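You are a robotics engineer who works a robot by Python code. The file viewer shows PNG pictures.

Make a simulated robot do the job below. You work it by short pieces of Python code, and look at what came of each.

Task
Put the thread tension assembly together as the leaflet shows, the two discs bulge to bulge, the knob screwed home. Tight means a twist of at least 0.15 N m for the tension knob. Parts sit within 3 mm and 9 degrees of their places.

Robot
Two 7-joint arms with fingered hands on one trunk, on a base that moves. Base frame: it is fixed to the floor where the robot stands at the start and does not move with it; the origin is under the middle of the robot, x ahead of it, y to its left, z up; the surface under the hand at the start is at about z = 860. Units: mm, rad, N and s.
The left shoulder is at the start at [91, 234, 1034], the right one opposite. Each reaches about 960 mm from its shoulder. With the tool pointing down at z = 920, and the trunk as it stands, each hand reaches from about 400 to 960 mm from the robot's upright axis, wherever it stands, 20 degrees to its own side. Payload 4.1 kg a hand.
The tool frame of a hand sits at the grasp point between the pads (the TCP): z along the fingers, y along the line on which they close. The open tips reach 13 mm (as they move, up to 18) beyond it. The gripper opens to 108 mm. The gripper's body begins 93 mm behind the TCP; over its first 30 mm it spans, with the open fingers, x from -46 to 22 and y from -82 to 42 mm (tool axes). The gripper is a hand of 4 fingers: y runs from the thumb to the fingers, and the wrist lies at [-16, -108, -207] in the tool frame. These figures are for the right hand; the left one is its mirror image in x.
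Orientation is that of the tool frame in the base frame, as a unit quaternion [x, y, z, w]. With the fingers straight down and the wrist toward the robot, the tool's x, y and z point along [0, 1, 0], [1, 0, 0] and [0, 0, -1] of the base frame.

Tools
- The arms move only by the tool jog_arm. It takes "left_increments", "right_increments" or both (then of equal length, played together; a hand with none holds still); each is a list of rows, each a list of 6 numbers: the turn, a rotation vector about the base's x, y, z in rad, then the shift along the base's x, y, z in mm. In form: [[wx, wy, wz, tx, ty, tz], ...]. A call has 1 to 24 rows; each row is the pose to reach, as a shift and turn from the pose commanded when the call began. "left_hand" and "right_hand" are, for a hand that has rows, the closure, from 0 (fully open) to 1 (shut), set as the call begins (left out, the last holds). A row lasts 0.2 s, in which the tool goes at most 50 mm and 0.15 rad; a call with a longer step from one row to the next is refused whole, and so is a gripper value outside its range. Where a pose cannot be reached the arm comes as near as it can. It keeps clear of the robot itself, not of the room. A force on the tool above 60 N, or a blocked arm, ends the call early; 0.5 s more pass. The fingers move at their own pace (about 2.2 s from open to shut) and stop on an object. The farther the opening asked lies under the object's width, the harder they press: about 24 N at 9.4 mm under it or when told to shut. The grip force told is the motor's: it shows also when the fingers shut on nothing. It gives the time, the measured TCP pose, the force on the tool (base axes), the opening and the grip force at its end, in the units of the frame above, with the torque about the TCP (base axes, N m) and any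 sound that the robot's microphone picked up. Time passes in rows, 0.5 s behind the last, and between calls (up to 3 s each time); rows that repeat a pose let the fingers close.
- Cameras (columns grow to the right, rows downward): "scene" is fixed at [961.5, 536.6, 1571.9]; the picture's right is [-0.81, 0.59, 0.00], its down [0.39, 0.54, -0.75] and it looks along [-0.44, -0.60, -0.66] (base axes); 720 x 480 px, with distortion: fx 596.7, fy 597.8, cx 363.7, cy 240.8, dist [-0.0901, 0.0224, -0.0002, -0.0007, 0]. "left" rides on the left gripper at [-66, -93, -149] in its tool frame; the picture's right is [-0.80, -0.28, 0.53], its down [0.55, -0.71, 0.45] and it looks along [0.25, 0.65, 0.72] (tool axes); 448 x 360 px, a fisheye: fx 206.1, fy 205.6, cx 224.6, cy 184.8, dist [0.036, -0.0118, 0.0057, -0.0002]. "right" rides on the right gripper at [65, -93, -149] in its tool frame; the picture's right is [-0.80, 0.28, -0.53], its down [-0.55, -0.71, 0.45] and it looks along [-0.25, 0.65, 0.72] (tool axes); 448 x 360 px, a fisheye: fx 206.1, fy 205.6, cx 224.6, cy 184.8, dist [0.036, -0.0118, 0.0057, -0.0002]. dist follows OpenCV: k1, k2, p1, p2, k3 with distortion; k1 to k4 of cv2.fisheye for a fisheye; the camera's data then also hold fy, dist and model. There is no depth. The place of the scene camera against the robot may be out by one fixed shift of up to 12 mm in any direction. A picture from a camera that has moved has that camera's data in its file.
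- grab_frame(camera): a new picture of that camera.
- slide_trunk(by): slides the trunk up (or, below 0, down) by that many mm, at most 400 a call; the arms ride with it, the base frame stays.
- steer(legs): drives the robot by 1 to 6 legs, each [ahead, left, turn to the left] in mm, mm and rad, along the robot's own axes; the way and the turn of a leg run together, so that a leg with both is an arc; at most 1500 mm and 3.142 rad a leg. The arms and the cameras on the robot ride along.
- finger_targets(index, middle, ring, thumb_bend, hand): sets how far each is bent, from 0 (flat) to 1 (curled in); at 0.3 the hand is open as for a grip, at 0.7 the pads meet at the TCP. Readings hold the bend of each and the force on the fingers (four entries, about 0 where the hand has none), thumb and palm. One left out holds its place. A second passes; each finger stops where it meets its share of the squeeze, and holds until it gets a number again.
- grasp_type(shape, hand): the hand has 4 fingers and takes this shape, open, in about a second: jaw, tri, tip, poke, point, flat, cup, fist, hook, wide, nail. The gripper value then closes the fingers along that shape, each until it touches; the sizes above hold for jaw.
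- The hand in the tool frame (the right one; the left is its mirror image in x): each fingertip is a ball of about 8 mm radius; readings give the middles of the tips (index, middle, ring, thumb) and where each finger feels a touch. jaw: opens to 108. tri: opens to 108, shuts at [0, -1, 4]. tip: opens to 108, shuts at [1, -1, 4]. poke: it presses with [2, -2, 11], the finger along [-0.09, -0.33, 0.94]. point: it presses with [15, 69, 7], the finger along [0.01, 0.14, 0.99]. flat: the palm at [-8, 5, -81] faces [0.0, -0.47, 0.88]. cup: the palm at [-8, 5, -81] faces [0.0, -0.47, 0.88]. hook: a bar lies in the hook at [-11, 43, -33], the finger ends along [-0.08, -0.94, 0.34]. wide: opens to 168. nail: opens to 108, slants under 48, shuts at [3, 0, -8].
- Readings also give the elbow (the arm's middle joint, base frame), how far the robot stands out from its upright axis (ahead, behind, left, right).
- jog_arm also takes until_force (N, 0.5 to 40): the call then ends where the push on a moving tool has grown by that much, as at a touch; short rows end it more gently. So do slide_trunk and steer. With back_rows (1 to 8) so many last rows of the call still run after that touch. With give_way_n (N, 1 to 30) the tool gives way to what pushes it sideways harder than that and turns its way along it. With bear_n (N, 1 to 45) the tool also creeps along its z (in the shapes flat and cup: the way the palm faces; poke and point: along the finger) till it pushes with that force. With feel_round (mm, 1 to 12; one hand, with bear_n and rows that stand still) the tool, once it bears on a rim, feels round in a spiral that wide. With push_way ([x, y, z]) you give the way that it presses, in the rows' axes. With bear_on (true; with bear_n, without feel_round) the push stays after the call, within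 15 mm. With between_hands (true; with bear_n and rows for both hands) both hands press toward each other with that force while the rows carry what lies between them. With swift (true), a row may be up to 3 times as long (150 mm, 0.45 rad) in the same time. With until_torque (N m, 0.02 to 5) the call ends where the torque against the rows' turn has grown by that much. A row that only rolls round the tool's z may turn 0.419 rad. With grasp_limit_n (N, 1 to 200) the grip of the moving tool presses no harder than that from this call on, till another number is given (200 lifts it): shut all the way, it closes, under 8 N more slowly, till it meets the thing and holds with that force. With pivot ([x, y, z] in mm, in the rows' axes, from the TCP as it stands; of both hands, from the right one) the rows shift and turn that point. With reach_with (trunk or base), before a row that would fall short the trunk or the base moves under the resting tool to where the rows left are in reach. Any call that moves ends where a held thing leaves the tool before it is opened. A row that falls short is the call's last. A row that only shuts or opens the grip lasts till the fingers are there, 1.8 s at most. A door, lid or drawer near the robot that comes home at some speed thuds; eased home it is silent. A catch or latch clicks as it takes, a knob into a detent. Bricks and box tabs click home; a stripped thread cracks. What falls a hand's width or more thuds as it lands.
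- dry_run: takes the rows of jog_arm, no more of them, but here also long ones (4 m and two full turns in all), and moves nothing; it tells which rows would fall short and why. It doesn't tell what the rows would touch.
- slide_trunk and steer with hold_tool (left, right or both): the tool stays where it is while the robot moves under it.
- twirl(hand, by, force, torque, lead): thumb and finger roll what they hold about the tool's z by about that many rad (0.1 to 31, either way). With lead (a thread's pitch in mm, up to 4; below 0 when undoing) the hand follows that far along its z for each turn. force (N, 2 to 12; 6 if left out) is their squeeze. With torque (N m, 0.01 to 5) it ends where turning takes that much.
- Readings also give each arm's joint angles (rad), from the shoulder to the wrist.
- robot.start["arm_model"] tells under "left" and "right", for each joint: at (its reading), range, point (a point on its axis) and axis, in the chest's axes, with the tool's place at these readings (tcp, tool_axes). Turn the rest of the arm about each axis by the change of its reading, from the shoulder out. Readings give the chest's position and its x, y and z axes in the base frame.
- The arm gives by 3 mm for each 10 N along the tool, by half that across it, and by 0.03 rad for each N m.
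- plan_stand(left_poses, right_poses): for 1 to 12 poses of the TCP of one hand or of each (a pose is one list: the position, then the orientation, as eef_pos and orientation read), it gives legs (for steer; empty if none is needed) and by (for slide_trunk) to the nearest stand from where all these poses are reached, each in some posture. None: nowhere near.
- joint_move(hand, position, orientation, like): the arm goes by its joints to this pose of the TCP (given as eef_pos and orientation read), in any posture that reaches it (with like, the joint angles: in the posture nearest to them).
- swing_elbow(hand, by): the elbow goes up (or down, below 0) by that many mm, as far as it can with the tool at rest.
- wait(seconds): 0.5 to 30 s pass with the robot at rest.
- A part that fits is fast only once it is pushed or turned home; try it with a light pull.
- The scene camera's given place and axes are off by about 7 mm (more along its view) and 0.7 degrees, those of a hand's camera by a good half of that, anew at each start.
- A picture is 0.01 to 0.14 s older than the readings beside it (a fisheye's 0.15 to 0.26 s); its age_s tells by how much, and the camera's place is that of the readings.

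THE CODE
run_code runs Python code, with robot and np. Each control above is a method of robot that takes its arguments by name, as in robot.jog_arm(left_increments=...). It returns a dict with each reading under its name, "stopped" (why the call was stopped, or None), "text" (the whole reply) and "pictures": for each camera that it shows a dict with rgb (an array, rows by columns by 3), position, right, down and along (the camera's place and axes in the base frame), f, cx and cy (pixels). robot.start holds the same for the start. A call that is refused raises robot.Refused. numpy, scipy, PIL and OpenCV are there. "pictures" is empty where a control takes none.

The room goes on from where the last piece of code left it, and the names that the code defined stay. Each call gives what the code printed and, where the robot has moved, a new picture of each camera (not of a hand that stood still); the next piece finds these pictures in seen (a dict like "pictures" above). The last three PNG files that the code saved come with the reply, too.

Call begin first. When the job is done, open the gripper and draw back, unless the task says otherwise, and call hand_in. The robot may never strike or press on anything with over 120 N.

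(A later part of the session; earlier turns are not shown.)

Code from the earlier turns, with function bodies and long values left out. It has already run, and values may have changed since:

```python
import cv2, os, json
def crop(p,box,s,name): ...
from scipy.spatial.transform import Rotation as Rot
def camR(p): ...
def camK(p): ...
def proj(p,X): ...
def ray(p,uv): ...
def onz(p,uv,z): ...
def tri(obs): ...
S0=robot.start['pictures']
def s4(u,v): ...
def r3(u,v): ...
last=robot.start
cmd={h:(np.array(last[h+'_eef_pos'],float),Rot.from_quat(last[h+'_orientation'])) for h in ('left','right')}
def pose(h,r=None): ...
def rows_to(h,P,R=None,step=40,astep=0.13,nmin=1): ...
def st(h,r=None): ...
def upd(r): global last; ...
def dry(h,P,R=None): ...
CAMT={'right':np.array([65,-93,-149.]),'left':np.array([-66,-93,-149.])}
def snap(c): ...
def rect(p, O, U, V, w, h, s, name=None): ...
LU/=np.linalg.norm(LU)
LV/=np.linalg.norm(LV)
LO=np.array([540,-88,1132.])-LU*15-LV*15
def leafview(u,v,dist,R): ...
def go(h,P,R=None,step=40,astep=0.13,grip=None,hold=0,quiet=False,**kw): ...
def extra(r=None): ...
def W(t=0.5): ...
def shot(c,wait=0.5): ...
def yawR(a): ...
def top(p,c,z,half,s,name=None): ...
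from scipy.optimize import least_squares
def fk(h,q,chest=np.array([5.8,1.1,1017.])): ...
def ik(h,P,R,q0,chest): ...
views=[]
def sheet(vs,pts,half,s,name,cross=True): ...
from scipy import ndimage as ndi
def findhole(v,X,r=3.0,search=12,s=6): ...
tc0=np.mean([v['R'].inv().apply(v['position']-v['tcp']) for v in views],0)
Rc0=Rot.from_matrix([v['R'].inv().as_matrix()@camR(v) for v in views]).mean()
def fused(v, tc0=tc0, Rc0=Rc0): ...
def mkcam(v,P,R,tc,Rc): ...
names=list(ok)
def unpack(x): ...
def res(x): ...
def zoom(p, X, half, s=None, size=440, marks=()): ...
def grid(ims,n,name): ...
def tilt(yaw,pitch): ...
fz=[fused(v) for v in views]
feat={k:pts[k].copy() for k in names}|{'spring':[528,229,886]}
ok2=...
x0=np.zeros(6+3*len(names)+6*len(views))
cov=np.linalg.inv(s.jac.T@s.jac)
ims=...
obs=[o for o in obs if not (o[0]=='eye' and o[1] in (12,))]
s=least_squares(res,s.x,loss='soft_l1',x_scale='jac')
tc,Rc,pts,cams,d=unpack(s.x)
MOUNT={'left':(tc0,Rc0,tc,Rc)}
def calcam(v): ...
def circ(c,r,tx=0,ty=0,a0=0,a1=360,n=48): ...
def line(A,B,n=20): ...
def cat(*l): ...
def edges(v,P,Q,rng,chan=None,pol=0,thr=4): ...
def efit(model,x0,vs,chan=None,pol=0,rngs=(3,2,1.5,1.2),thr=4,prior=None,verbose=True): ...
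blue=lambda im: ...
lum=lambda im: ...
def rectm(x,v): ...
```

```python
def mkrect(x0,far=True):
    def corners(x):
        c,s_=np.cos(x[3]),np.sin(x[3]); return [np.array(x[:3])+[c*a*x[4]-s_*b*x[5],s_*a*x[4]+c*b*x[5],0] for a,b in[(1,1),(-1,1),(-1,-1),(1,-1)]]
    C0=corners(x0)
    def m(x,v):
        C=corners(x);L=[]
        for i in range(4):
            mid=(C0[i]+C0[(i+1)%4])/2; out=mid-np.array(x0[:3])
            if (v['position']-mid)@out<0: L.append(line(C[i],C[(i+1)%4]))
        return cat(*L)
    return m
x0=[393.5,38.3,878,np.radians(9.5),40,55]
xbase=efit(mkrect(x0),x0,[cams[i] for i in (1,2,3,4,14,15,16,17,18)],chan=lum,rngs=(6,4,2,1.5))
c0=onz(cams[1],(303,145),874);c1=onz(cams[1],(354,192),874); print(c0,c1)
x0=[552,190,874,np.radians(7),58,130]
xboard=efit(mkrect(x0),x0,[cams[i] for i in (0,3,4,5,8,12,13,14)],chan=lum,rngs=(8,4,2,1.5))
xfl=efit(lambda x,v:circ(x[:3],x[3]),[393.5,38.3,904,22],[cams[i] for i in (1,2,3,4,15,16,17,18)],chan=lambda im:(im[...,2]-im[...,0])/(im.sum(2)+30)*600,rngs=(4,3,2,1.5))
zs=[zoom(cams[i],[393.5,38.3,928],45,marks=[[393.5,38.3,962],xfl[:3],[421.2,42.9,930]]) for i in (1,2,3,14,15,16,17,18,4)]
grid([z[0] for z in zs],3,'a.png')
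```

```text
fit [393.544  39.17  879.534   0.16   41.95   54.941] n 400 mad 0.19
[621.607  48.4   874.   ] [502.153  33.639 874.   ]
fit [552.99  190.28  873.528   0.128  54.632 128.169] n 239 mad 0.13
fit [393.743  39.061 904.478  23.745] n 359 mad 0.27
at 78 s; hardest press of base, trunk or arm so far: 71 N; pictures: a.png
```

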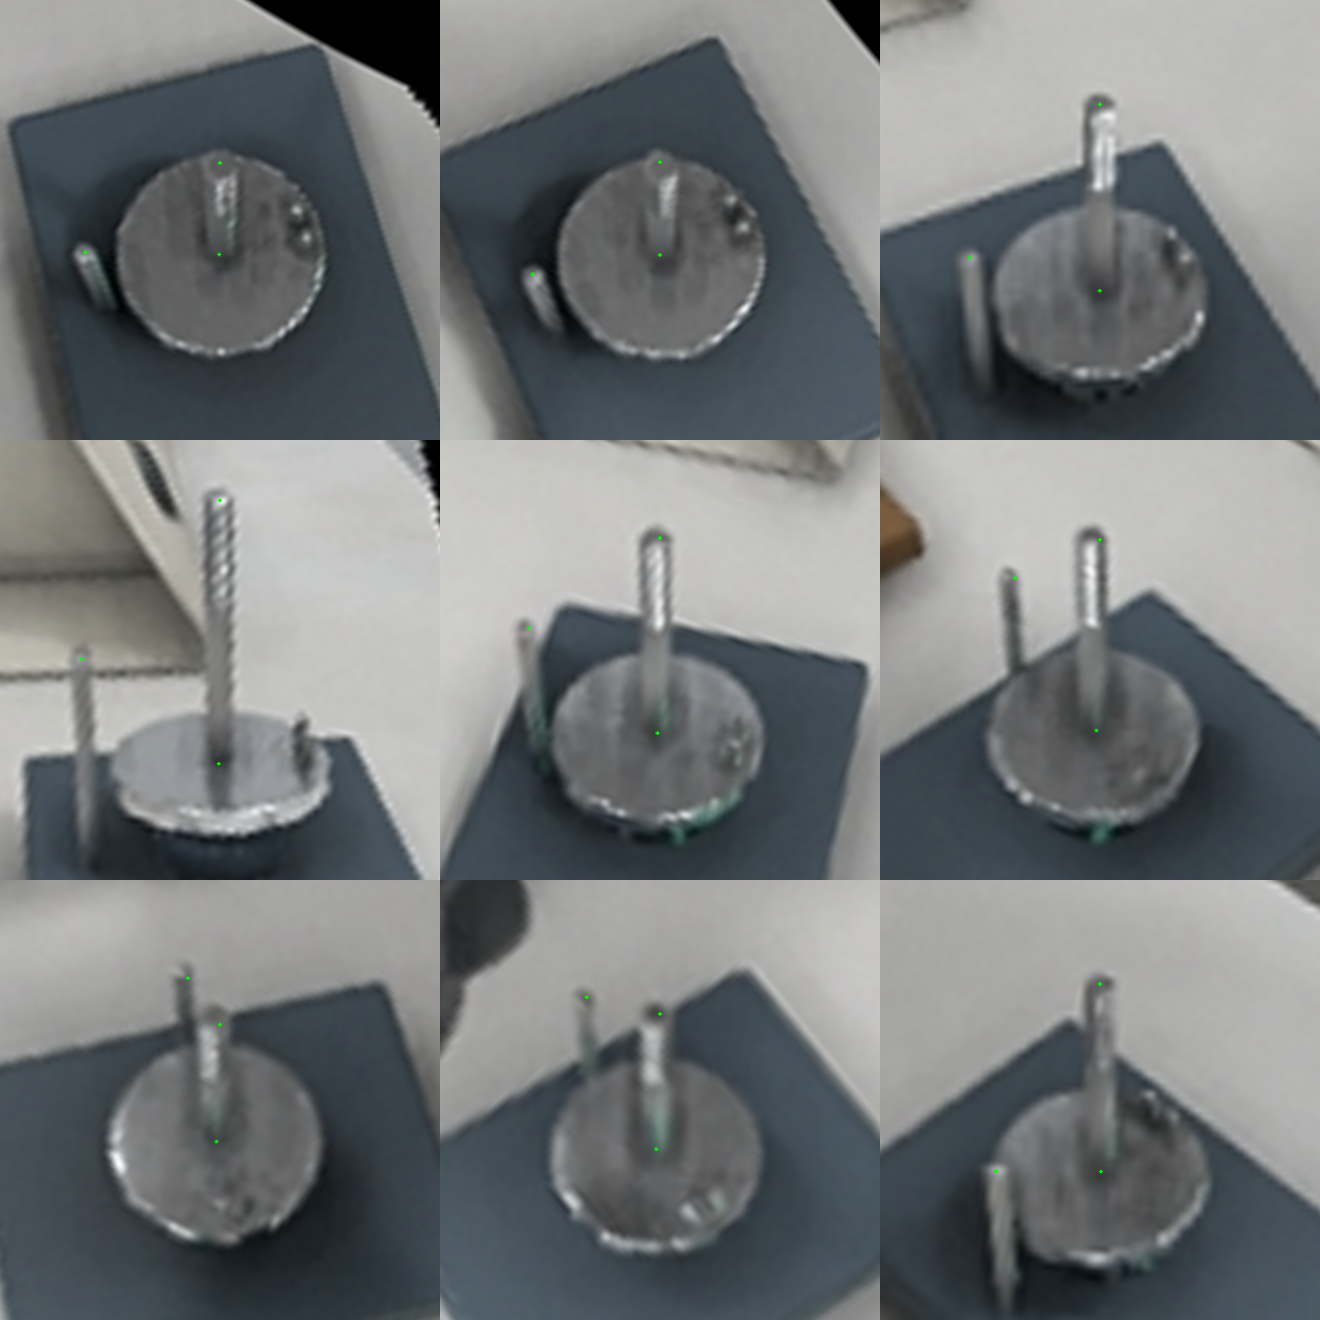

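```python
POST=np.array([393.6,39.1,962.5]); BANG=9.2
chest=np.array(last['chest position']); print(chest,last['right_joint angles'])
rp=S0['right']; Rr=Rot.from_quat(robot.start['right_orientation'])
RcR=Rot.from_matrix(Rr.inv().as_matrix()@camR(rp)); 
def obs_pose(T,az,el,D,uv,roll,h='right'):
    Rcam_t=RcR if h=='right' else Rc
    d=-np.array([np.cos(np.radians(el))*np.cos(np.radians(az)),np.cos(np.radians(el))*np.sin(np.radians(az)),np.sin(np.radians(el))])
    C=np.array(T)-d*D
    dc=camR(rp).T@ray(rp,uv); dt=Rcam_t.apply(dc)
    # the TCP direction is put to the right of the sight line, then rolled upward by roll
    tt=-CAMT[h]/np.linalg.norm(CAMT[h]); e1=tt-dt*(tt@dt); e1/=np.linalg.norm(e1)
    rt=np.cross(d,[0,0,1.]); rt/=np.linalg.norm(rt); up=np.cross(rt,d); f1=rt*np.cos(np.radians(roll))+up*np.sin(np.radians(roll))
    R=Rot.from_matrix(np.array([d,f1,np.cross(d,f1)]).T@np.array([dt,e1,np.cross(dt,e1)]))
    return C-R.apply(CAMT[h]),R,C
def leafdist(X):
    X=np.atleast_2d(X); u=np.clip((X-LO)@LU,15,430); v=np.clip((X-LO)@LV,15,325)
    return np.linalg.norm(X-(LO+u[:,None]*LU+v[:,None]*LV),axis=1)
hb=np.array([[x,y,z] for x in(-51,-12,26) for y in(-56,0,44) for z in(-140,-76,-12)])
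qn=np.array([1.3,0.9,-0.9,1.9,-0.6,1.0,-1.2])
out=[]
for az in (185,200,215):
  for uv in ((70,150),(110,130),(90,230),(160,80)):
    for roll in (0,25,50):
        P,R,C=obs_pose([394,39,945],az,12,175,uv,roll)
        H=P+R.apply(hb); w=P+R.apply([-16,-108,-207])
        if leafdist(H).min()<35 or H[:,2].min()<895: continue
        best=max((ik('right',P,R,q,chest) for q in (qn,qn*[1,1,1,1,-2,-1,-1])),key=lambda a:a[2]-a[1])
        print(az,uv,roll,'P',P.round(),'w',w.round(),'leaf',leafdist(H).min().round(),'zmin',H[:,2].min().round(),'post',np.hypot(*(H[:,:2]-POST[:2]).T).min().round(),'err %.1f marg %.2f'%best[1:3],'elb',best[3].round(),best[0].round(2))
```

```text
[-198.5    0.9 1074.5] [-0.501, 2.555, 1.518, 1.745, -1.368, 1.457, -2.044]
185 (70, 150) 0 P [ 361. -101.  955.] w [ 143.  -32. 1005.] leaf 69.0 zmin 918.0 post 117.0 err 0.0 marg 0.36 elb [  39. -192.  732.] [ 0.41 -0.04 -0.72  2.15 -1.09 -1.55  0.74]
185 (70, 150) 25 P [ 372.  -87. 1011.] w [ 146.  -25. 1024.] leaf 95.0 zmin 962.0 post 80.0 err 0.0 marg 0.36 elb [  81. -205.  753.] [ 0.52  0.02 -0.75  2.15 -1.07 -1.47  0.38]
185 (70, 150) 50 P [ 378.  -50. 1057.] w [ 148.  -10. 1039.] leaf 116.0 zmin 1003.0 post 43.0 err 0.0 marg 0.38 elb [ 114. -210.  775.] [ 0.63  0.05 -0.8   2.13 -1.   -1.39  0.02]
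185 (110, 130) 0 P [372. -86. 952.] w [ 156.  -36. 1027.] leaf 60.0 zmin 917.0 post 86.0 err 0.0 marg 0.33 elb [ 175. -138. 1343.] [ 2.32  0.32 -2.2   2.18 -2.25  1.62 -0.59]
185 (110, 130) 25 P [ 382.  -73. 1002.] w [ 159.  -18. 1046.] leaf 84.0 zmin 957.0 post 51.0 err 0.0 marg 0.36 elb [ 148. -117. 1364.] [ 2.42  0.28 -2.19  2.15 -2.28  1.65 -1.02]
185 (110, 130) 50 P [ 388.  -40. 1044.] w [ 159.    6. 1057.] leaf 113.0 zmin 998.0 post 34.0 err 0.0 marg 0.41 elb [ 129. -191.  790.] [ 0.69  0.01 -0.8   2.1  -0.88 -1.53 -0.24]
185 (90, 230) 25 P [389. -62. 996.] w [156. -50. 983.] leaf 75.0 zmin 945.0 post 76.0 err 0.0 marg 0.37 elb [  64. -261.  742.] [ 0.46  0.15 -0.78  2.15 -1.03 -1.28  1.01]
185 (90, 230) 50 P [ 394.  -33. 1033.] w [ 162.  -49. 1013.] leaf 93.0 zmin 980.0 post 34.0 err 0.0 marg 0.34 elb [ 108. -273.  771.] [ 0.59  0.21 -0.82  2.18 -0.88 -1.24  0.6 ]
185 (160, 80) 0 P [366. -94. 953.] w [ 176.  -13. 1062.] leaf 54.0 zmin 923.0 post 55.0 err 0.0 marg 0.42 elb [ 183. -186. 1346.] [ 2.28  0.45 -2.07  2.09 -2.13  1.55 -1.26]
185 (160, 80) 25 P [ 377.  -81. 1007.] w [ 174.   19. 1069.] leaf 79.0 zmin 971.0 post 36.0 err 0.0 marg 0.41 elb [ 153. -131. 1365.] [ 2.4   0.32 -2.11  2.03 -2.11  1.6  -1.62]
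185 (160, 80) 50 P [ 383.  -46. 1051.] w [ 170.   51. 1063.] leaf 110.0 zmin 1018.0 post 21.0 err 0.0 marg 0.30 elb [ 127. -147.  799.] [ 0.72 -0.1  -0.77  1.95 -1.01 -1.63 -0.67]
200 (70, 150) 0 P [ 398. -104.  955.] w [ 170.  -94. 1005.] leaf 42.0 zmin 918.0 post 117.0 err 0.0 marg 0.28 elb [  56. -260.  738.] [ 0.43  0.14 -0.65  2.23 -0.74 -1.4   0.75]
200 (70, 150) 25 P [ 405.  -88. 1011.] w [ 171.  -87. 1024.] leaf 72.0 zmin 962.0 post 80.0 err 0.0 marg 0.28 elb [  93. -277.  761.] [ 0.53  0.2  -0.7   2.23 -0.74 -1.31  0.43]
200 (70, 150) 50 P [ 402.  -51. 1057.] w [ 169.  -72. 1039.] leaf 91.0 zmin 1003.0 post 43.0 err 0.0 marg 0.28 elb [ 120. -279.  781.] [ 0.62  0.23 -0.75  2.23 -0.71 -1.21  0.08]
200 (110, 130) 25 P [ 412.  -73. 1002.] w [ 182.  -77. 1046.] leaf 64.0 zmin 957.0 post 51.0 err 0.0 marg 0.28 elb [ 114. -261.  775.] [ 0.6   0.18 -0.69  2.23 -0.57 -1.43  0.14]
200 (110, 130) 50 P [ 409.  -39. 1044.] w [ 175.  -53. 1057.] leaf 89.0 zmin 998.0 post 34.0 err 0.0 marg 0.30 elb [ 135. -253.  791.] [ 0.67  0.17 -0.76  2.22 -0.58 -1.36 -0.22]
200 (90, 230) 25 P [415. -60. 996.] w [ 187. -109.  983.] leaf 42.0 zmin 945.0 post 76.0 err 0.0 marg 0.33 elb [  78. -336.  764.] [ 0.48  0.36 -0.74  2.19 -0.75 -1.07  1.12]
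200 (90, 230) 50 P [ 413.  -30. 1033.] w [ 192. -106. 1013.] leaf 62.0 zmin 980.0 post 34.0 err 0.0 marg 0.30 elb [ 126. -365.  812.] [ 0.64  0.47 -0.83  2.21 -0.65 -1.03  0.81]
200 (160, 80) 25 P [ 408.  -81. 1007.] w [ 187.  -37. 1069.] leaf 65.0 zmin 971.0 post 36.0 err 0.0 marg 0.37 elb [ 125. -202.  785.] [ 0.66  0.03 -0.67  2.14 -0.66 -1.61 -0.37]
200 (160, 80) 50 P [ 405.  -46. 1051.] w [ 175.   -7. 1063.] leaf 97.0 zmin 1018.0 post 21.0 err 0.0 marg 0.41 elb [ 136. -202.  794.] [ 0.7   0.04 -0.77  2.11 -0.74 -1.5  -0.67]
215 (70, 150) 25 P [ 437.  -81. 1011.] w [ 211. -140. 1024.] leaf 42.0 zmin 962.0 post 80.0 err 0.0 marg 0.28 elb [ 120. -390.  820.] [ 0.62  0.54 -0.75  2.24 -0.46 -1.11  0.69]
215 (70, 150) 50 P [ 425.  -46. 1057.] w [ 206. -126. 1039.] leaf 68.0 zmin 1003.0 post 43.0 err 0.0 marg 0.27 elb [ 157. -417.  881.] [ 0.79  0.66 -0.91  2.24 -0.52 -1.02  0.54]
215 (110, 130) 25 P [ 440.  -64. 1002.] w [ 219. -128. 1046.] leaf 39.0 zmin 957.0 post 51.0 err 0.0 marg 0.26 elb [ 149. -394.  853.] [ 0.73  0.58 -0.81  2.25 -0.26 -1.21  0.47]
215 (110, 130) 50 P [ 428.  -33. 1044.] w [ 207. -107. 1057.] leaf 66.0 zmin 998.0 post 34.0 err 0.0 marg 0.25 elb [ 175. -396.  889.] [ 0.85  0.62 -0.93  2.26 -0.33 -1.15  0.2 ]
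215 (160, 80) 25 P [ 439.  -73. 1007.] w [ 214.  -88. 1069.] leaf 47.0 zmin 971.0 post 36.0 err 0.0 marg 0.30 elb [ 143. -279.  802.] [ 0.69  0.24 -0.65  2.21 -0.31 -1.46 -0.31]
215 (160, 80) 50 P [ 427.  -40. 1051.] w [ 194.  -62. 1063.] leaf 73.0 zmin 1018.0 post 21.0 err 0.0 marg 0.30 elb [ 151. -277.  809.] [ 0.72  0.25 -0.76  2.21 -0.43 -1.34 -0.6 ]
at 78 s; hardest press of base, trunk or arm so far: 71 N; pictures: none, as the robot has not moved
```

```python
go('left',[520,280,1030],yawR(-45))
PO,RO,CO=obs_pose([394,39,945],188,12,190,(70,160),5)
qu,e,m,el=ik('right',PO,RO,np.array([2.2,0.5,-2.1,2.15,-2.2,1.6,-0.4]),chest); print(PO,CO,qu,e,m,el)
PW=PO+[-40,-40,120]
qw,e,m,el=ik('right',PW,RO,qu,chest); print(qw,e,m,el)
qs=np.array(last['right_joint angles'])
for t in np.linspace(0,1,9):
    p_,R_,J=fk('right',qs+(qw-qs)*t,chest+[0,0,280]); print(round(t,2),p_.round(),J[3].round())
r=upd(robot.slide_trunk(by=280)); W(0.5)
for h in cmd: cmd[h]=pose(h); st(h)
```

```text
left t 80.8 p [ 521.8  279.9 1027.5] rv [ -0.1  -0.2 -45.2] F [1.2, 0.1, -0.3] T [0.0, -0.03, 0.0] open 10.3 gf 0.0 ff [0.0, 0.0, 0.1, 0.0, 0.1, 0.0] stop None
[ 358.096 -100.343  968.574] [209.961  13.135 984.503] [ 2.398  0.148 -2.314  2.229 -2.186  1.7   -0.168] 0.04832460059393234 0.25163428491848316 [ 150.746  -73.766 1338.04 ]
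[ 2.593  0.58  -2.152  2.45  -2.19   1.723 -0.483] 0.08398458154308323 0.06351353645907398 [  87.978 -212.927 1435.271]
0.0 [ 242. -108. 1574.] [ -15. -435. 1662.]
0.12 [ 251. -266. 1595.] [-100. -506. 1630.]
0.25 [ 257. -377. 1554.] [-127. -568. 1555.]
0.38 [ 290. -392. 1476.] [ -85. -602. 1477.]
0.5 [ 332. -312. 1406.] [   8. -593. 1438.]
0.62 [ 341. -189. 1359.] [ 109. -537. 1459.]
0.75 [ 320. -100. 1322.] [ 171. -443. 1533.]
0.88 [ 308.  -88. 1309.] [ 165. -328. 1632.]
1.0 [ 318. -140. 1369.] [  88. -213. 1715.]
left t 85.4 p [ 521.9  279.3 1308. ] rv [ -0.1  -0.2 -45.1] F [0.3, 0.1, -0.6] T [-0.03, 0.01, 0.02] open 10.3 gf 0.0 ff [0.1, 0.0, 0.0, 0.1, 0.0, 0.0] stop None
right t 85.4 p [ 248.8 -106.6 1568.6] rv [  0.2 -16.    0.2] F [0.0, -0.3, -0.6] T [-0.01, 0.0, 0.01] open 0.0 gf 0.0 ff [0.1, 0.0, 0.1, 0.1, 0.0, 0.1] stop None
at 85 s; hardest press of base, trunk or arm so far: 71 N; pictures: scene, right, left
```

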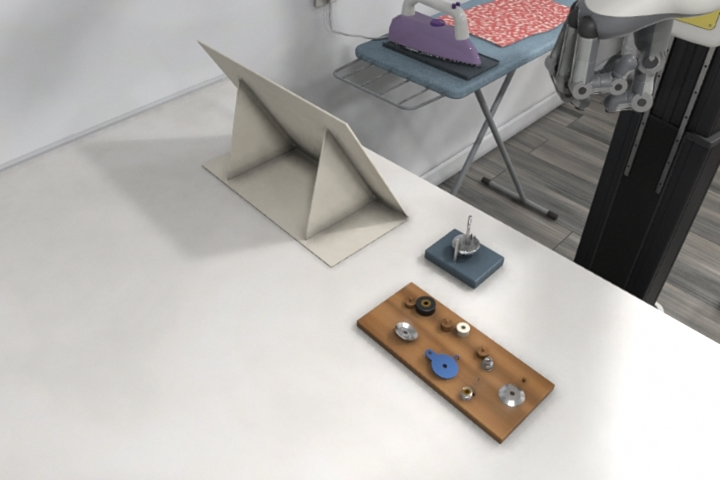

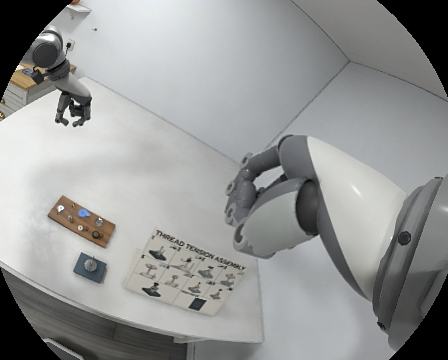

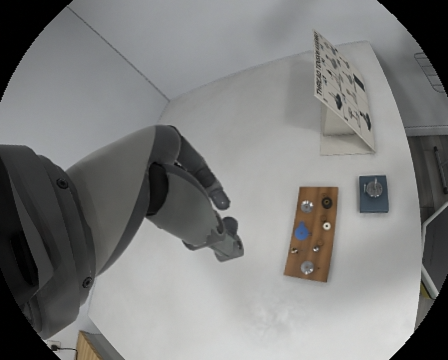

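```python
PW=PO+[0,-20,280+60]
qw,e,m,el=ik('right',PW,RO,qu,np.array(last['chest position'])); print(qw,e,m,el)
r=upd(robot.joint_move(hand='right',position=[float(x) for x in PW],orientation=[float(x) for x in RO.as_quat()],like=[float(x) for x in qw]))
extra(); W(0.5); cmd['right']=(PW,RO); st('right'); print(last['right_joint angles'],last['right_elbow'],last['chest position'])
```

```text
[ 2.491  0.38  -2.255  2.317 -2.234  1.687 -0.345] 0.05821357864762612 0.196062658336579 [ 128.629 -146.993 1670.21 ]
hardest press of base, trunk or arm so far: 71 N
stops so far: 1
right t 93.4 p [ 357.4 -119.5 1309.1] rv [ -7.6 -52.6 -16.1] F [-0.1, -0.7, -0.4] T [-0.01, -0.01, 0.0] open 0.0 gf 0.2 ff [0.1, 0.1, 0.1, 0.0, 0.1, 0.0] stop None
[2.475, 0.389, -2.236, 2.332, -2.239, 1.726, -0.342] [134.7, -149.7, 1668.9] [-196.2, 2.1, 1354.1]
at 93 s; hardest press of base, trunk or arm so far: 71 N; pictures: scene, right
```

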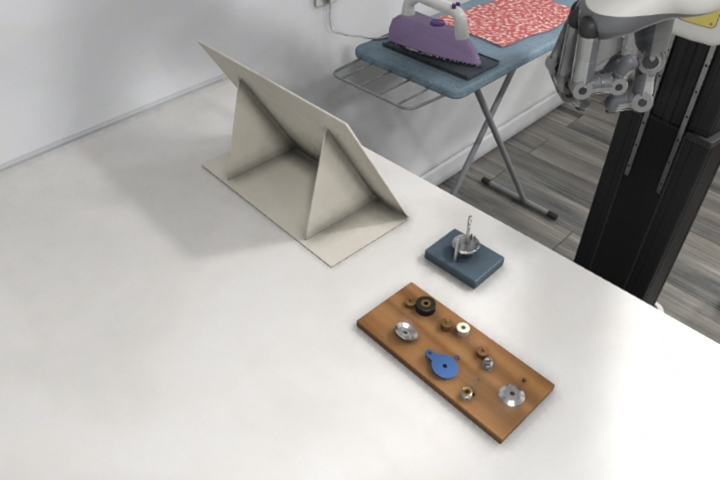

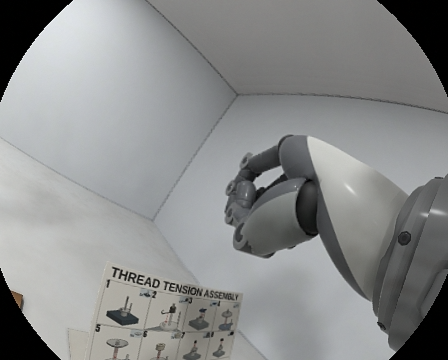

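```python
r=upd(robot.slide_trunk(by=-280)); W(0.5)
for h in cmd: cmd[h]=pose(h); st(h)
go('right',PO+[0,0,15],RO,step=15,hold=2); print(last['right_joint angles'],last['right_elbow'],last['chest position'])
vr=shot('right'); 
```

```text
left t 97.8 p [ 520.8  279.5 1028. ] rv [ -0.1  -0.2 -45.1] F [0.6, -0.9, -0.1] T [0.01, -0.04, 0.0] open 10.3 gf 0.1 ff [0.1, 0.1, 0.0, 0.0, 0.0, 0.0] stop None
right t 97.8 p [ 358.6 -120.4 1029.1] rv [ -7.6 -52.8 -16.2] F [-0.6, 0.3, 1.1] T [-0.01, 0.0, 0.0] open 0.0 gf 0.2 ff [0.0, 0.1, 0.0, 0.0, 0.1, 0.1] stop None
right t 99.3 p [ 356.8 -100.1  983.1] rv [ -7.5 -52.9 -16. ] F [-0.1, -0.3, 0.1] T [0.0, -0.04, 0.02] open 0.0 gf 0.0 ff [0.0, 0.1, 0.0, 0.1, 0.0, 0.1] stop None
[2.37, 0.269, -2.22, 2.271, -2.225, 1.799, -0.274] [165.2, -116.2, 1347.6] [-197.0, 2.1, 1072.9]
at 100 s; hardest press of base, trunk or arm so far: 71 N; pictures: scene, right, left
```

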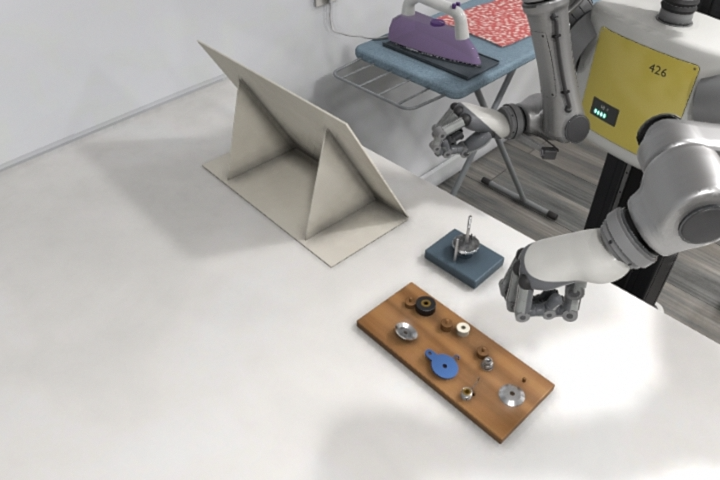

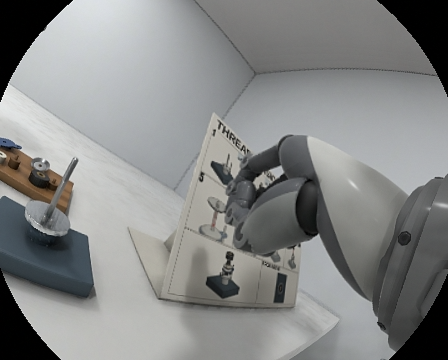

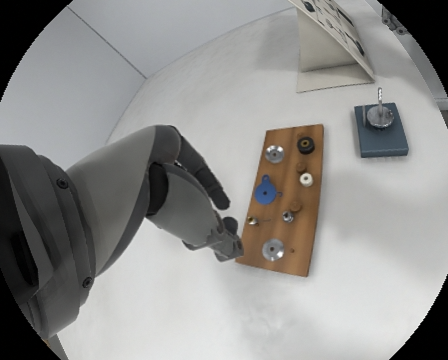

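```python
def unit(a): a=np.radians(a); return np.array([np.cos(a),np.sin(a),0])
PIN=POST+unit(BANG)*28; PIN[2]=930.5
def basec(z,x=xbase):
    c,s_=np.cos(x[3]),np.sin(x[3]); return [np.array([x[0],x[1],z])+[c*a*x[4]-s_*b*x[5],s_*a*x[4]+c*b*x[5],0] for a,b in[(1,1),(-1,1),(-1,-1),(1,-1)]]
def vsil(v,c,r,z0,z1,n=12):
    d=np.array(c[:2])-v['position'][:2]; d/=np.linalg.norm(d); t=np.array([-d[1],d[0]])*r
    return cat(line([c[0]+t[0],c[1]+t[1],z0],[c[0]+t[0],c[1]+t[1],z1],n),line([c[0]-t[0],c[1]-t[1],z1],[c[0]-t[0],c[1]-t[1],z0],n))
def adj(v,x,about=POST):
    # camera moved by x: rotation about the camera centre, then shift
    q=dict(v); M=Rot.from_rotvec(x[3:6]).as_matrix()@camR(v); q['position']=v['position']+x[:3]; q['right'],q['down'],q['along']=M.T; return q
def pfit(v,pairs,ps=5,rs=0.012):
    f=lambda x: np.r_[np.concatenate([(proj(adj(v,x),X)[0]-uv)/0.4 for X,uv in pairs]),x[:3]/ps,x[3:]/rs]
    s=least_squares(f,np.zeros(6),x_scale='jac',loss='soft_l1'); print('pfit',s.x,(s.fun[:-6]*.4).round(1)); return adj(v,s.x)
vs_=shot('scene',0)
mk=[POST,PIN,xfl[:3]]+basec(879.5)+basec(860)
za=zoom(vr,[394,39,915],80,size=700,marks=mk+[pts['knob'],pts['discB']]); zb=zoom(vs_,[394,39,915],80,size=700,marks=mk)
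grid([za[0],zb[0]],2,'a.png')
```

```text
at 100 s; hardest press of base, trunk or arm so far: 71 N; pictures: a.png
```

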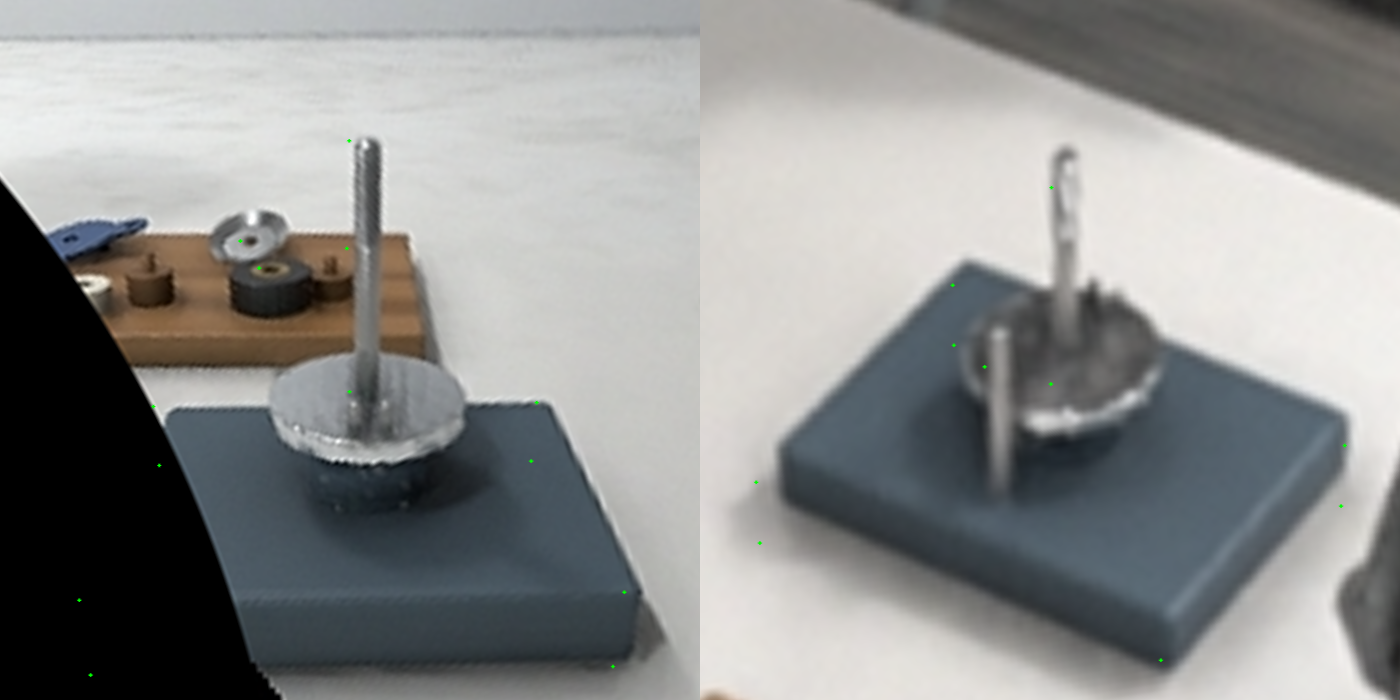

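```python
def efit_cam(v,model,ps=3,rs=0.01,rngs=(3,2,1.5),extra_pairs=(),chan=lum,verbose=True):
    x=np.zeros(6)
    for rg in rngs:
        w=adj(v,x); P,Q=model(w); e,n,g=edges(w,P,Q,rg,chan)
        def f(x):
            w=adj(v,x); r=[((proj(w,P)-e)*n).sum(1)[g]/0.4,x[:3]/ps,x[3:]/rs]
            r+=[(proj(w,X)[0]-uv)/0.15 for X,uv in extra_pairs]
            return np.concatenate(r)
        s=least_squares(f,x,loss='soft_l1',x_scale='jac'); x=s.x
    if verbose: print('cam',x,g.sum(),'mad',(np.median(np.abs(s.fun[:g.sum()]))*.4).round(2))
    return adj(v,x)
BR=mkrect(list(xbase)); BD=mkrect(list(xboard))
C8=basec(879.5)
R1=pfit(vr,[(POST,za[1](368,141)),(pts['knob'],za[1](270,269)),(pts['discB'],za[1](251,241)),(C8[3],za[1](551,403)),(C8[2],za[1](640,592)),(C8[0],za[1](168,408)),(pts['blue'],za[1](71,240))])
def rmodel(v): return cat(vsil(v,POST,3,938,960,16),line(C8[3]+(C8[0]-C8[3])*.03,C8[3]+(C8[0]-C8[3])*.2,8),line(C8[3]+(C8[0]-C8[3])*.77,C8[3]+(C8[0]-C8[3])*.97,8),line(C8[2],C8[3]),BD(xboard,v))
R2_=efit_cam(R1,rmodel,extra_pairs=[(POST,za[1](368,141))])
S1=pfit(vs_,[(POST,zb[1](1066-700,153)),(PIN,zb[1](1000-700,331)),(C8[2],zb[1](968-700,258)),(C8[1],zb[1](1350-700,414)),(C8[3],zb[1](778-700,446))],ps=7)
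prs=[]
for k in ('knob','white','blue','discA','discB'):
    P,c=findhole(S1,pts[k],search=6); prs.append((pts[k],proj(S1,P)[0])); print(k,P-pts[k],c)
S2=efit_cam(S1,lambda v:cat(BR(xbase,v),BD(xboard,v)),ps=7,extra_pairs=prs+[(POST,zb[1](1066-700,153))])
print([(proj(S2,X)[0]-uv).round(2) for X,uv in prs], S2['position']-vs_['position'], R2_['position']-vr['position'])
def withpose(v,ref):
    q=dict(v)
    for k in ('position','right','down','along'): q[k]=ref[k]
    return q
grid([zoom(w,[394,39,930],50,size=700,marks=mk+[POST-[0,0,20]])[0] for w in (R2_,S2)],2,'a.png')
```

```text
pfit [-1.121  3.006  0.043  0.002 -0.002  0.003] [-0.3  0.   0.   0.1 -0.3  0.2 -0.2 -0.1  0.5  0.1  0.1 -0.3  0.4 -0.1]
cam [ 0.599  2.438  0.225 -0.002  0.003 -0.011] 93 mad 0.2
pfit [14.113  9.081  1.321 -0.     0.003  0.003] [ 0.   0.3 -0.   0.1 -0.  -0.4  0.6 -0.1 -0.6  0. ]
knob [2.065 0.993 0.   ] 0.7784072688490227
white [1.873 0.983 0.   ] 0.6861404730473055
blue [2.403 1.295 0.   ] 0.6968106848826312
discA [2.271 1.715 0.   ] 0.5263589811332259
discB [2.258 0.739 0.   ] 0.25260950151524675
cam [-5.883 -1.652 -4.265 -0.001 -0.001  0.002] 45 mad 0.05
[array([-0.02, -0.16]), array([0.06, 0.06]), array([-0.02, -0.05]), array([0.08, 0.01]), array([-0.  ,  0.03])] [ 8.23   7.429 -2.944] [-0.522  5.443  0.268]
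at 100 s; hardest press of base, trunk or arm so far: 71 N; pictures: a.png
```

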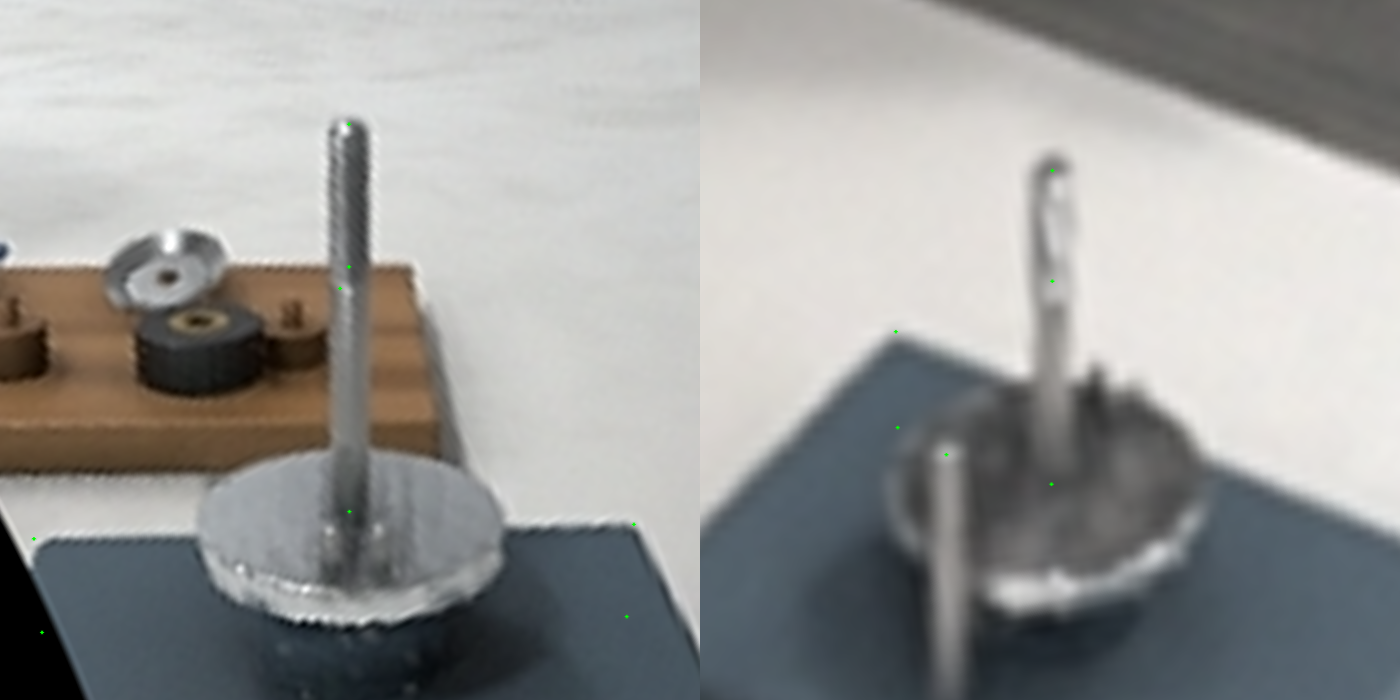

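```python
RREF=R2_; SREF=S2
def rview(track=True):
    v=withpose(shot('right',0),RREF)
    return v
def sview(): return withpose(shot('scene',0),SREF)
def lview(w=0): return calcam(shot('left',w))
go('left',[394,39,1000],yawR(-81),hold=1,step=30); print(last['left_elbow'],last['left_joint angles'])
ims=[]
def tipsW(v): return v['P']+v['Rt'].apply(v['tips'][[0,3]])
for shp,g in [('nail',0.65),('nail',0.85),('tip',0.65),('tip',0.85)]:
    if last['left_shape']!=shp: upd(robot.grasp_type(shape=shp,hand='left'))
    go('left',cmd['left'][0],grip=g,hold=2); l=lview(0.5); print(shp,g,last['left_opening'],l['tips'][[0,3]].tolist())
    m=list(tipsW(l))+[l['P']]
    ims+=[zoom(w,[394,39,995],40,size=330,marks=m)[0] for w in (rview(),sview(),l)]
grid(ims,3,'a.png')
```

```text
left t 103.0 p [ 394.9   38.3 1000.6] rv [  0.2   0.2 -80.9] F [-0.4, -0.7, 0.0] T [0.02, -0.03, 0.01] open 10.3 gf 0.1 ff [0.0, 0.0, 0.1, 0.1, 0.0, 0.0] stop None
[191.7, 423.5, 1244.8] [1.824, 1.012, -1.478, 1.904, 2.08, -0.838, -0.243]
left t 104.4 p [ 394.9   38.3 1000.7] rv [  0.2   0.2 -80.9] F [-0.4, -0.2, 0.6] T [-0.01, 0.02, -0.01] open 37.8 gf 0.0 ff [0.1, 0.0, 0.0, 0.0, 0.0, 0.0] stop None
nail 0.65 37.8 [[-1.1, 25.3, -8.2], [1.4, -27.1, -8.8]]
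left t 106.4 p [ 394.9   38.3 1000.7] rv [  0.2   0.2 -80.9] F [0.0, -0.5, 0.9] T [-0.02, 0.0, 0.02] open 14.5 gf 0.0 ff [0.0, 0.0, 0.1, 0.0, 0.0, 0.1] stop None
nail 0.85 15.4 [[-2.9, 16.3, -7.7], [-0.7, -16.4, -8.2]]
left t 110.2 p [ 394.9   38.3 1000.7] rv [  0.3   0.1 -80.9] F [1.1, -0.2, 0.2] T [-0.01, -0.01, 0.01] open 36.4 gf 0.0 ff [0.0, 0.0, 0.1, 0.1, 0.0, 0.0] stop None
tip 0.65 36.4 [[-0.1, 26.8, 4.0], [2.2, -26.9, 3.2]]
left t 112.2 p [ 394.9   38.3 1000.7] rv [  0.2   0.2 -80.9] F [-0.4, 0.4, 0.2] T [0.03, -0.04, 0.0] open 14.5 gf 0.0 ff [0.0, 0.0, 0.0, 0.1, 0.0, 0.0] stop None
tip 0.85 14.1 [[-0.6, 16.8, 5.1], [0.5, -17.3, 3.2]]
at 113 s; hardest press of base, trunk or arm so far: 71 N; pictures: scene, left, a.png
```

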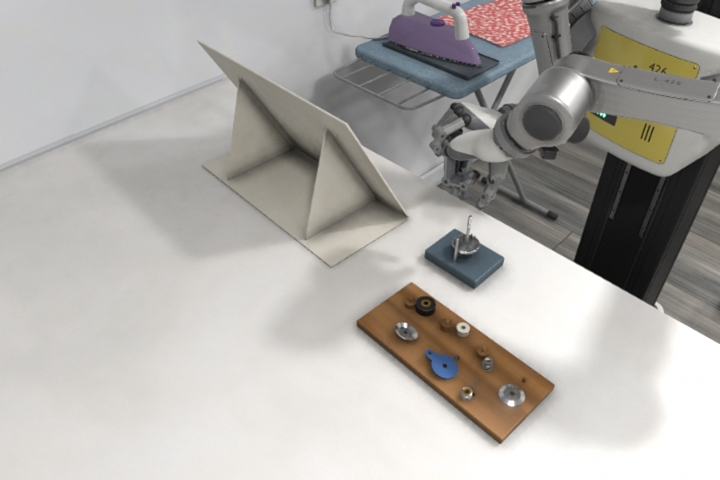

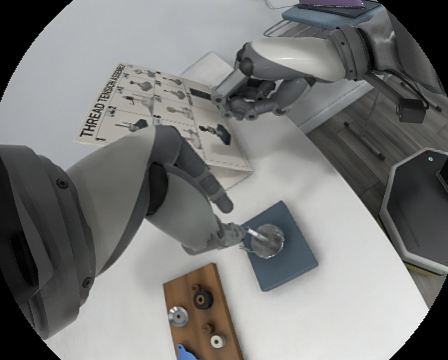

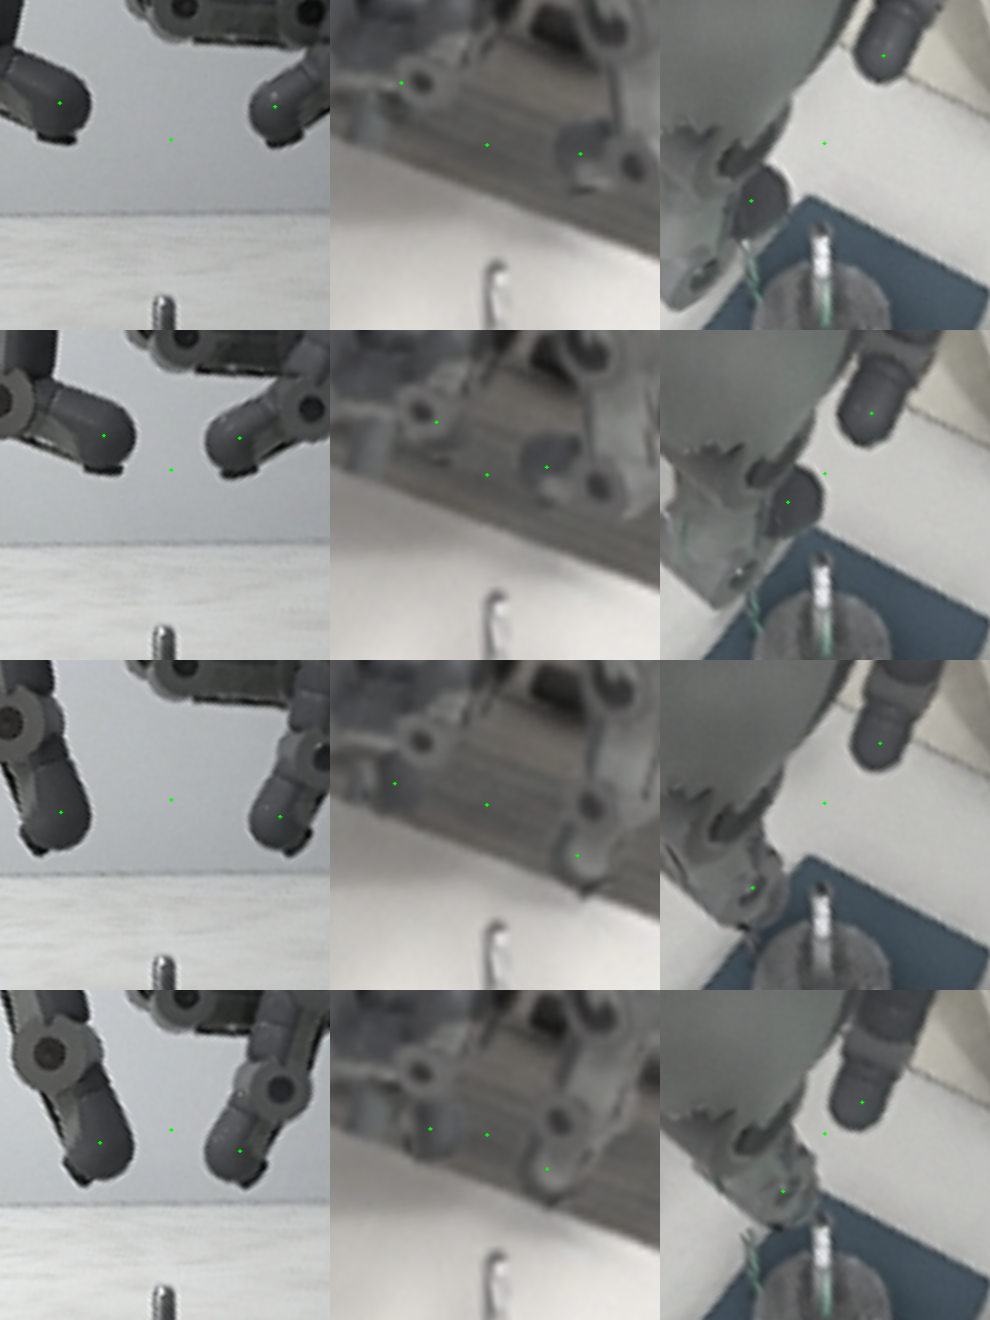

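```python
def topg(v,c,z,half,s,step=10):
    im=top(v,c,z,(half,half),s).copy(); n=im.shape[0]
    for k in np.arange(-(half//step)*step,half+.1,step):
        for j in np.arange(-(half//step)*step,half+.1,step):
            cv2.circle(im,(int(((k+half)*s-.5)*16),int(((j+half)*s-.5)*16)),16,(0,255,0) if (k or j) else (255,0,0),-1,cv2.LINE_AA,4)
    return im
go('left',[500,200,1000],yawR(-78),grip=0.76,quiet=True)
go('left',[583.4,247.7,920],yawR(-78),hold=2); l=lview(0.5); print(last['left_elbow'],last['left_joint angles'],l['tips'][[0,3]])
cs=np.array([583.4,247.7,875])
grid([topg(w,cs+[-10,0,0],875,30,7.3) for w in (cams[5],cams[6],cams[7],cams[9],cams[13],l)],3,'a.png')
```

```text
left t 115.8 p [584.8 249.6 918.1] rv [  0.3  -0.1 -78.3] F [-0.1, -0.2, -0.4] T [-0.02, 0.0, -0.05] open 23.1 gf 0.1 ff [0.0, 0.1, 0.1, 0.0, 0.1, 0.0] stop None
[234.1, 398.0, 1138.3] [1.534, 0.846, -1.309, 0.916, 2.22, -1.279, -1.049] [[  0.2  19.6   5. ]
 [  0.6 -21.    2.8]]
at 116 s; hardest press of base, trunk or arm so far: 71 N; pictures: scene, left, a.png
```

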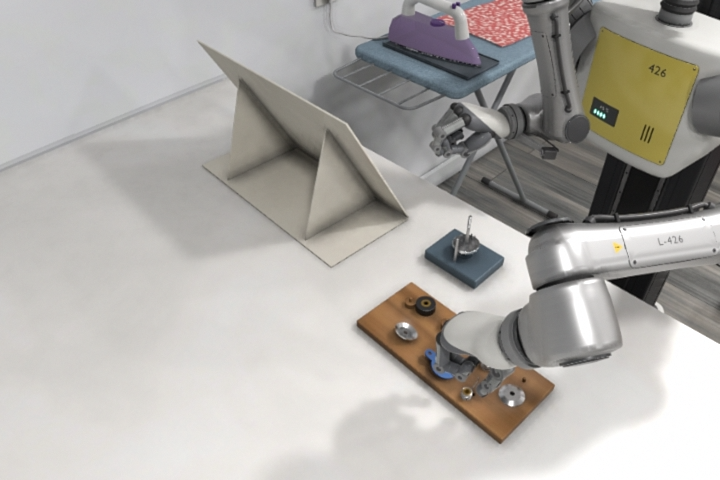

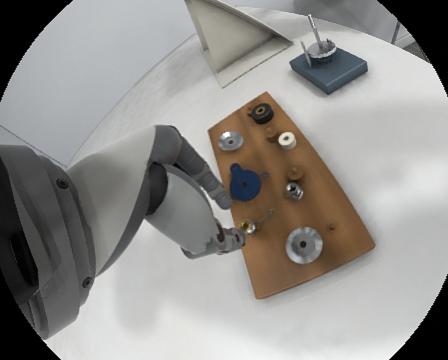

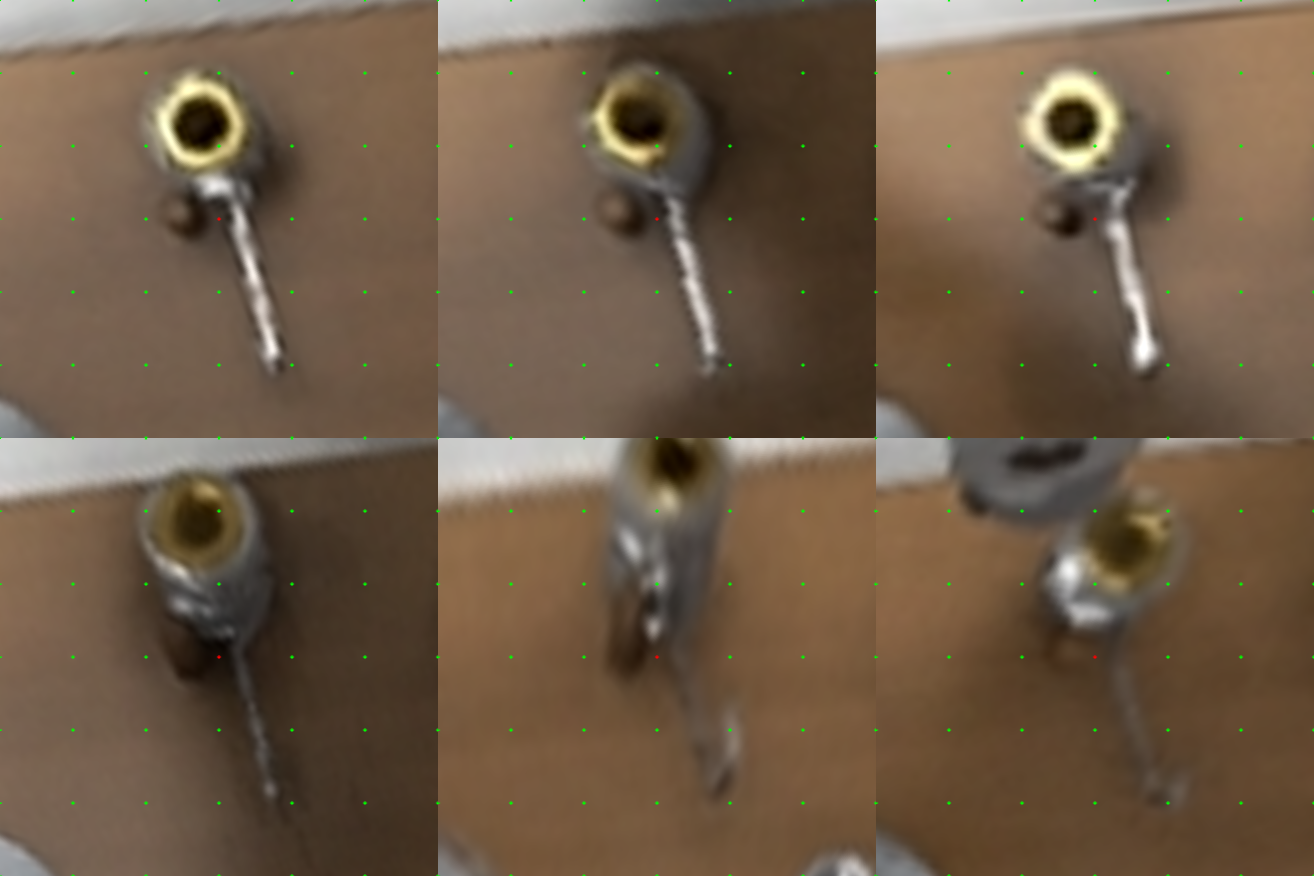

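```python
def mv(d,R=None,**kw):
    return go('left',cmd['left'][0]+np.array(d,float),R,**kw)
def tipmid(l): return l['P']+l['Rt'].apply(l['tips'][[0,3]].mean(0))
def settle(P,R,n=2,tol=0.5,pt=None):
    # bring the tool point pt (tool frame) to P by the fused readings
    for i in range(n+1):
        l=lview(0.5); cur=l['P']+(l['Rt'].apply(pt) if pt is not None else 0); e=np.array(P)-cur
        er=(R*l['Rt'].inv()).as_rotvec()
        print('  err',e.round(2),np.degrees(er).round(2))
        if np.linalg.norm(e)<tol or i==n: return l
        mv(e,Rot.from_rotvec(er*0.7)*cmd['left'][1],quiet=True)
upd(robot.grasp_type(shape='nail',hand='left'))
go('left',[583.4,247.7,905],yawR(-84),grip=0.76,hold=6)
l=lview(0.5); print(last['left_opening'],l['tips'][[0,3]])
CS=np.array([583.4,247.75,885.7])
l=settle([CS[0],CS[1],900],yawR(-84),pt=[-1.5,0,0])
print(findhole(l,CS,search=5),tipsW(l))
grid([zoom(w,CS,35,size=500,marks=[CS,*tipsW(l)])[0] for w in (l,sview())],2,'a.png')
```

```text
left t 119.9 p [585.2 248.3 904.2] rv [  0.3  -0.1 -83.8] F [-0.1, 0.1, 0.0] T [0.03, 0.01, -0.02] open 26.3 gf 0.2 ff [0.0, 0.1, 0.0, 0.1, 0.1, 0.1] stop None
26.3 [[ -1.5  20.9  -6.7]
 [  0.4 -21.1  -8.7]]
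  err [-0.34 -0.36 -3.7 ] [-0.11  0.19 -0.18]
  err [ 1.02  0.99 -0.49] [-0.05 -0.14  0.18]
  err [-0.06 -0.8  -0.01] [-0.07 -0.09  0.22]
(array([583.97 , 248.943, 885.7  ]), np.float64(0.3789450516069633)) [[585.576 227.751 906.682]
 [583.242 269.726 908.736]]
at 123 s; hardest press of base, trunk or arm so far: 71 N; pictures: scene, left, a.png
```

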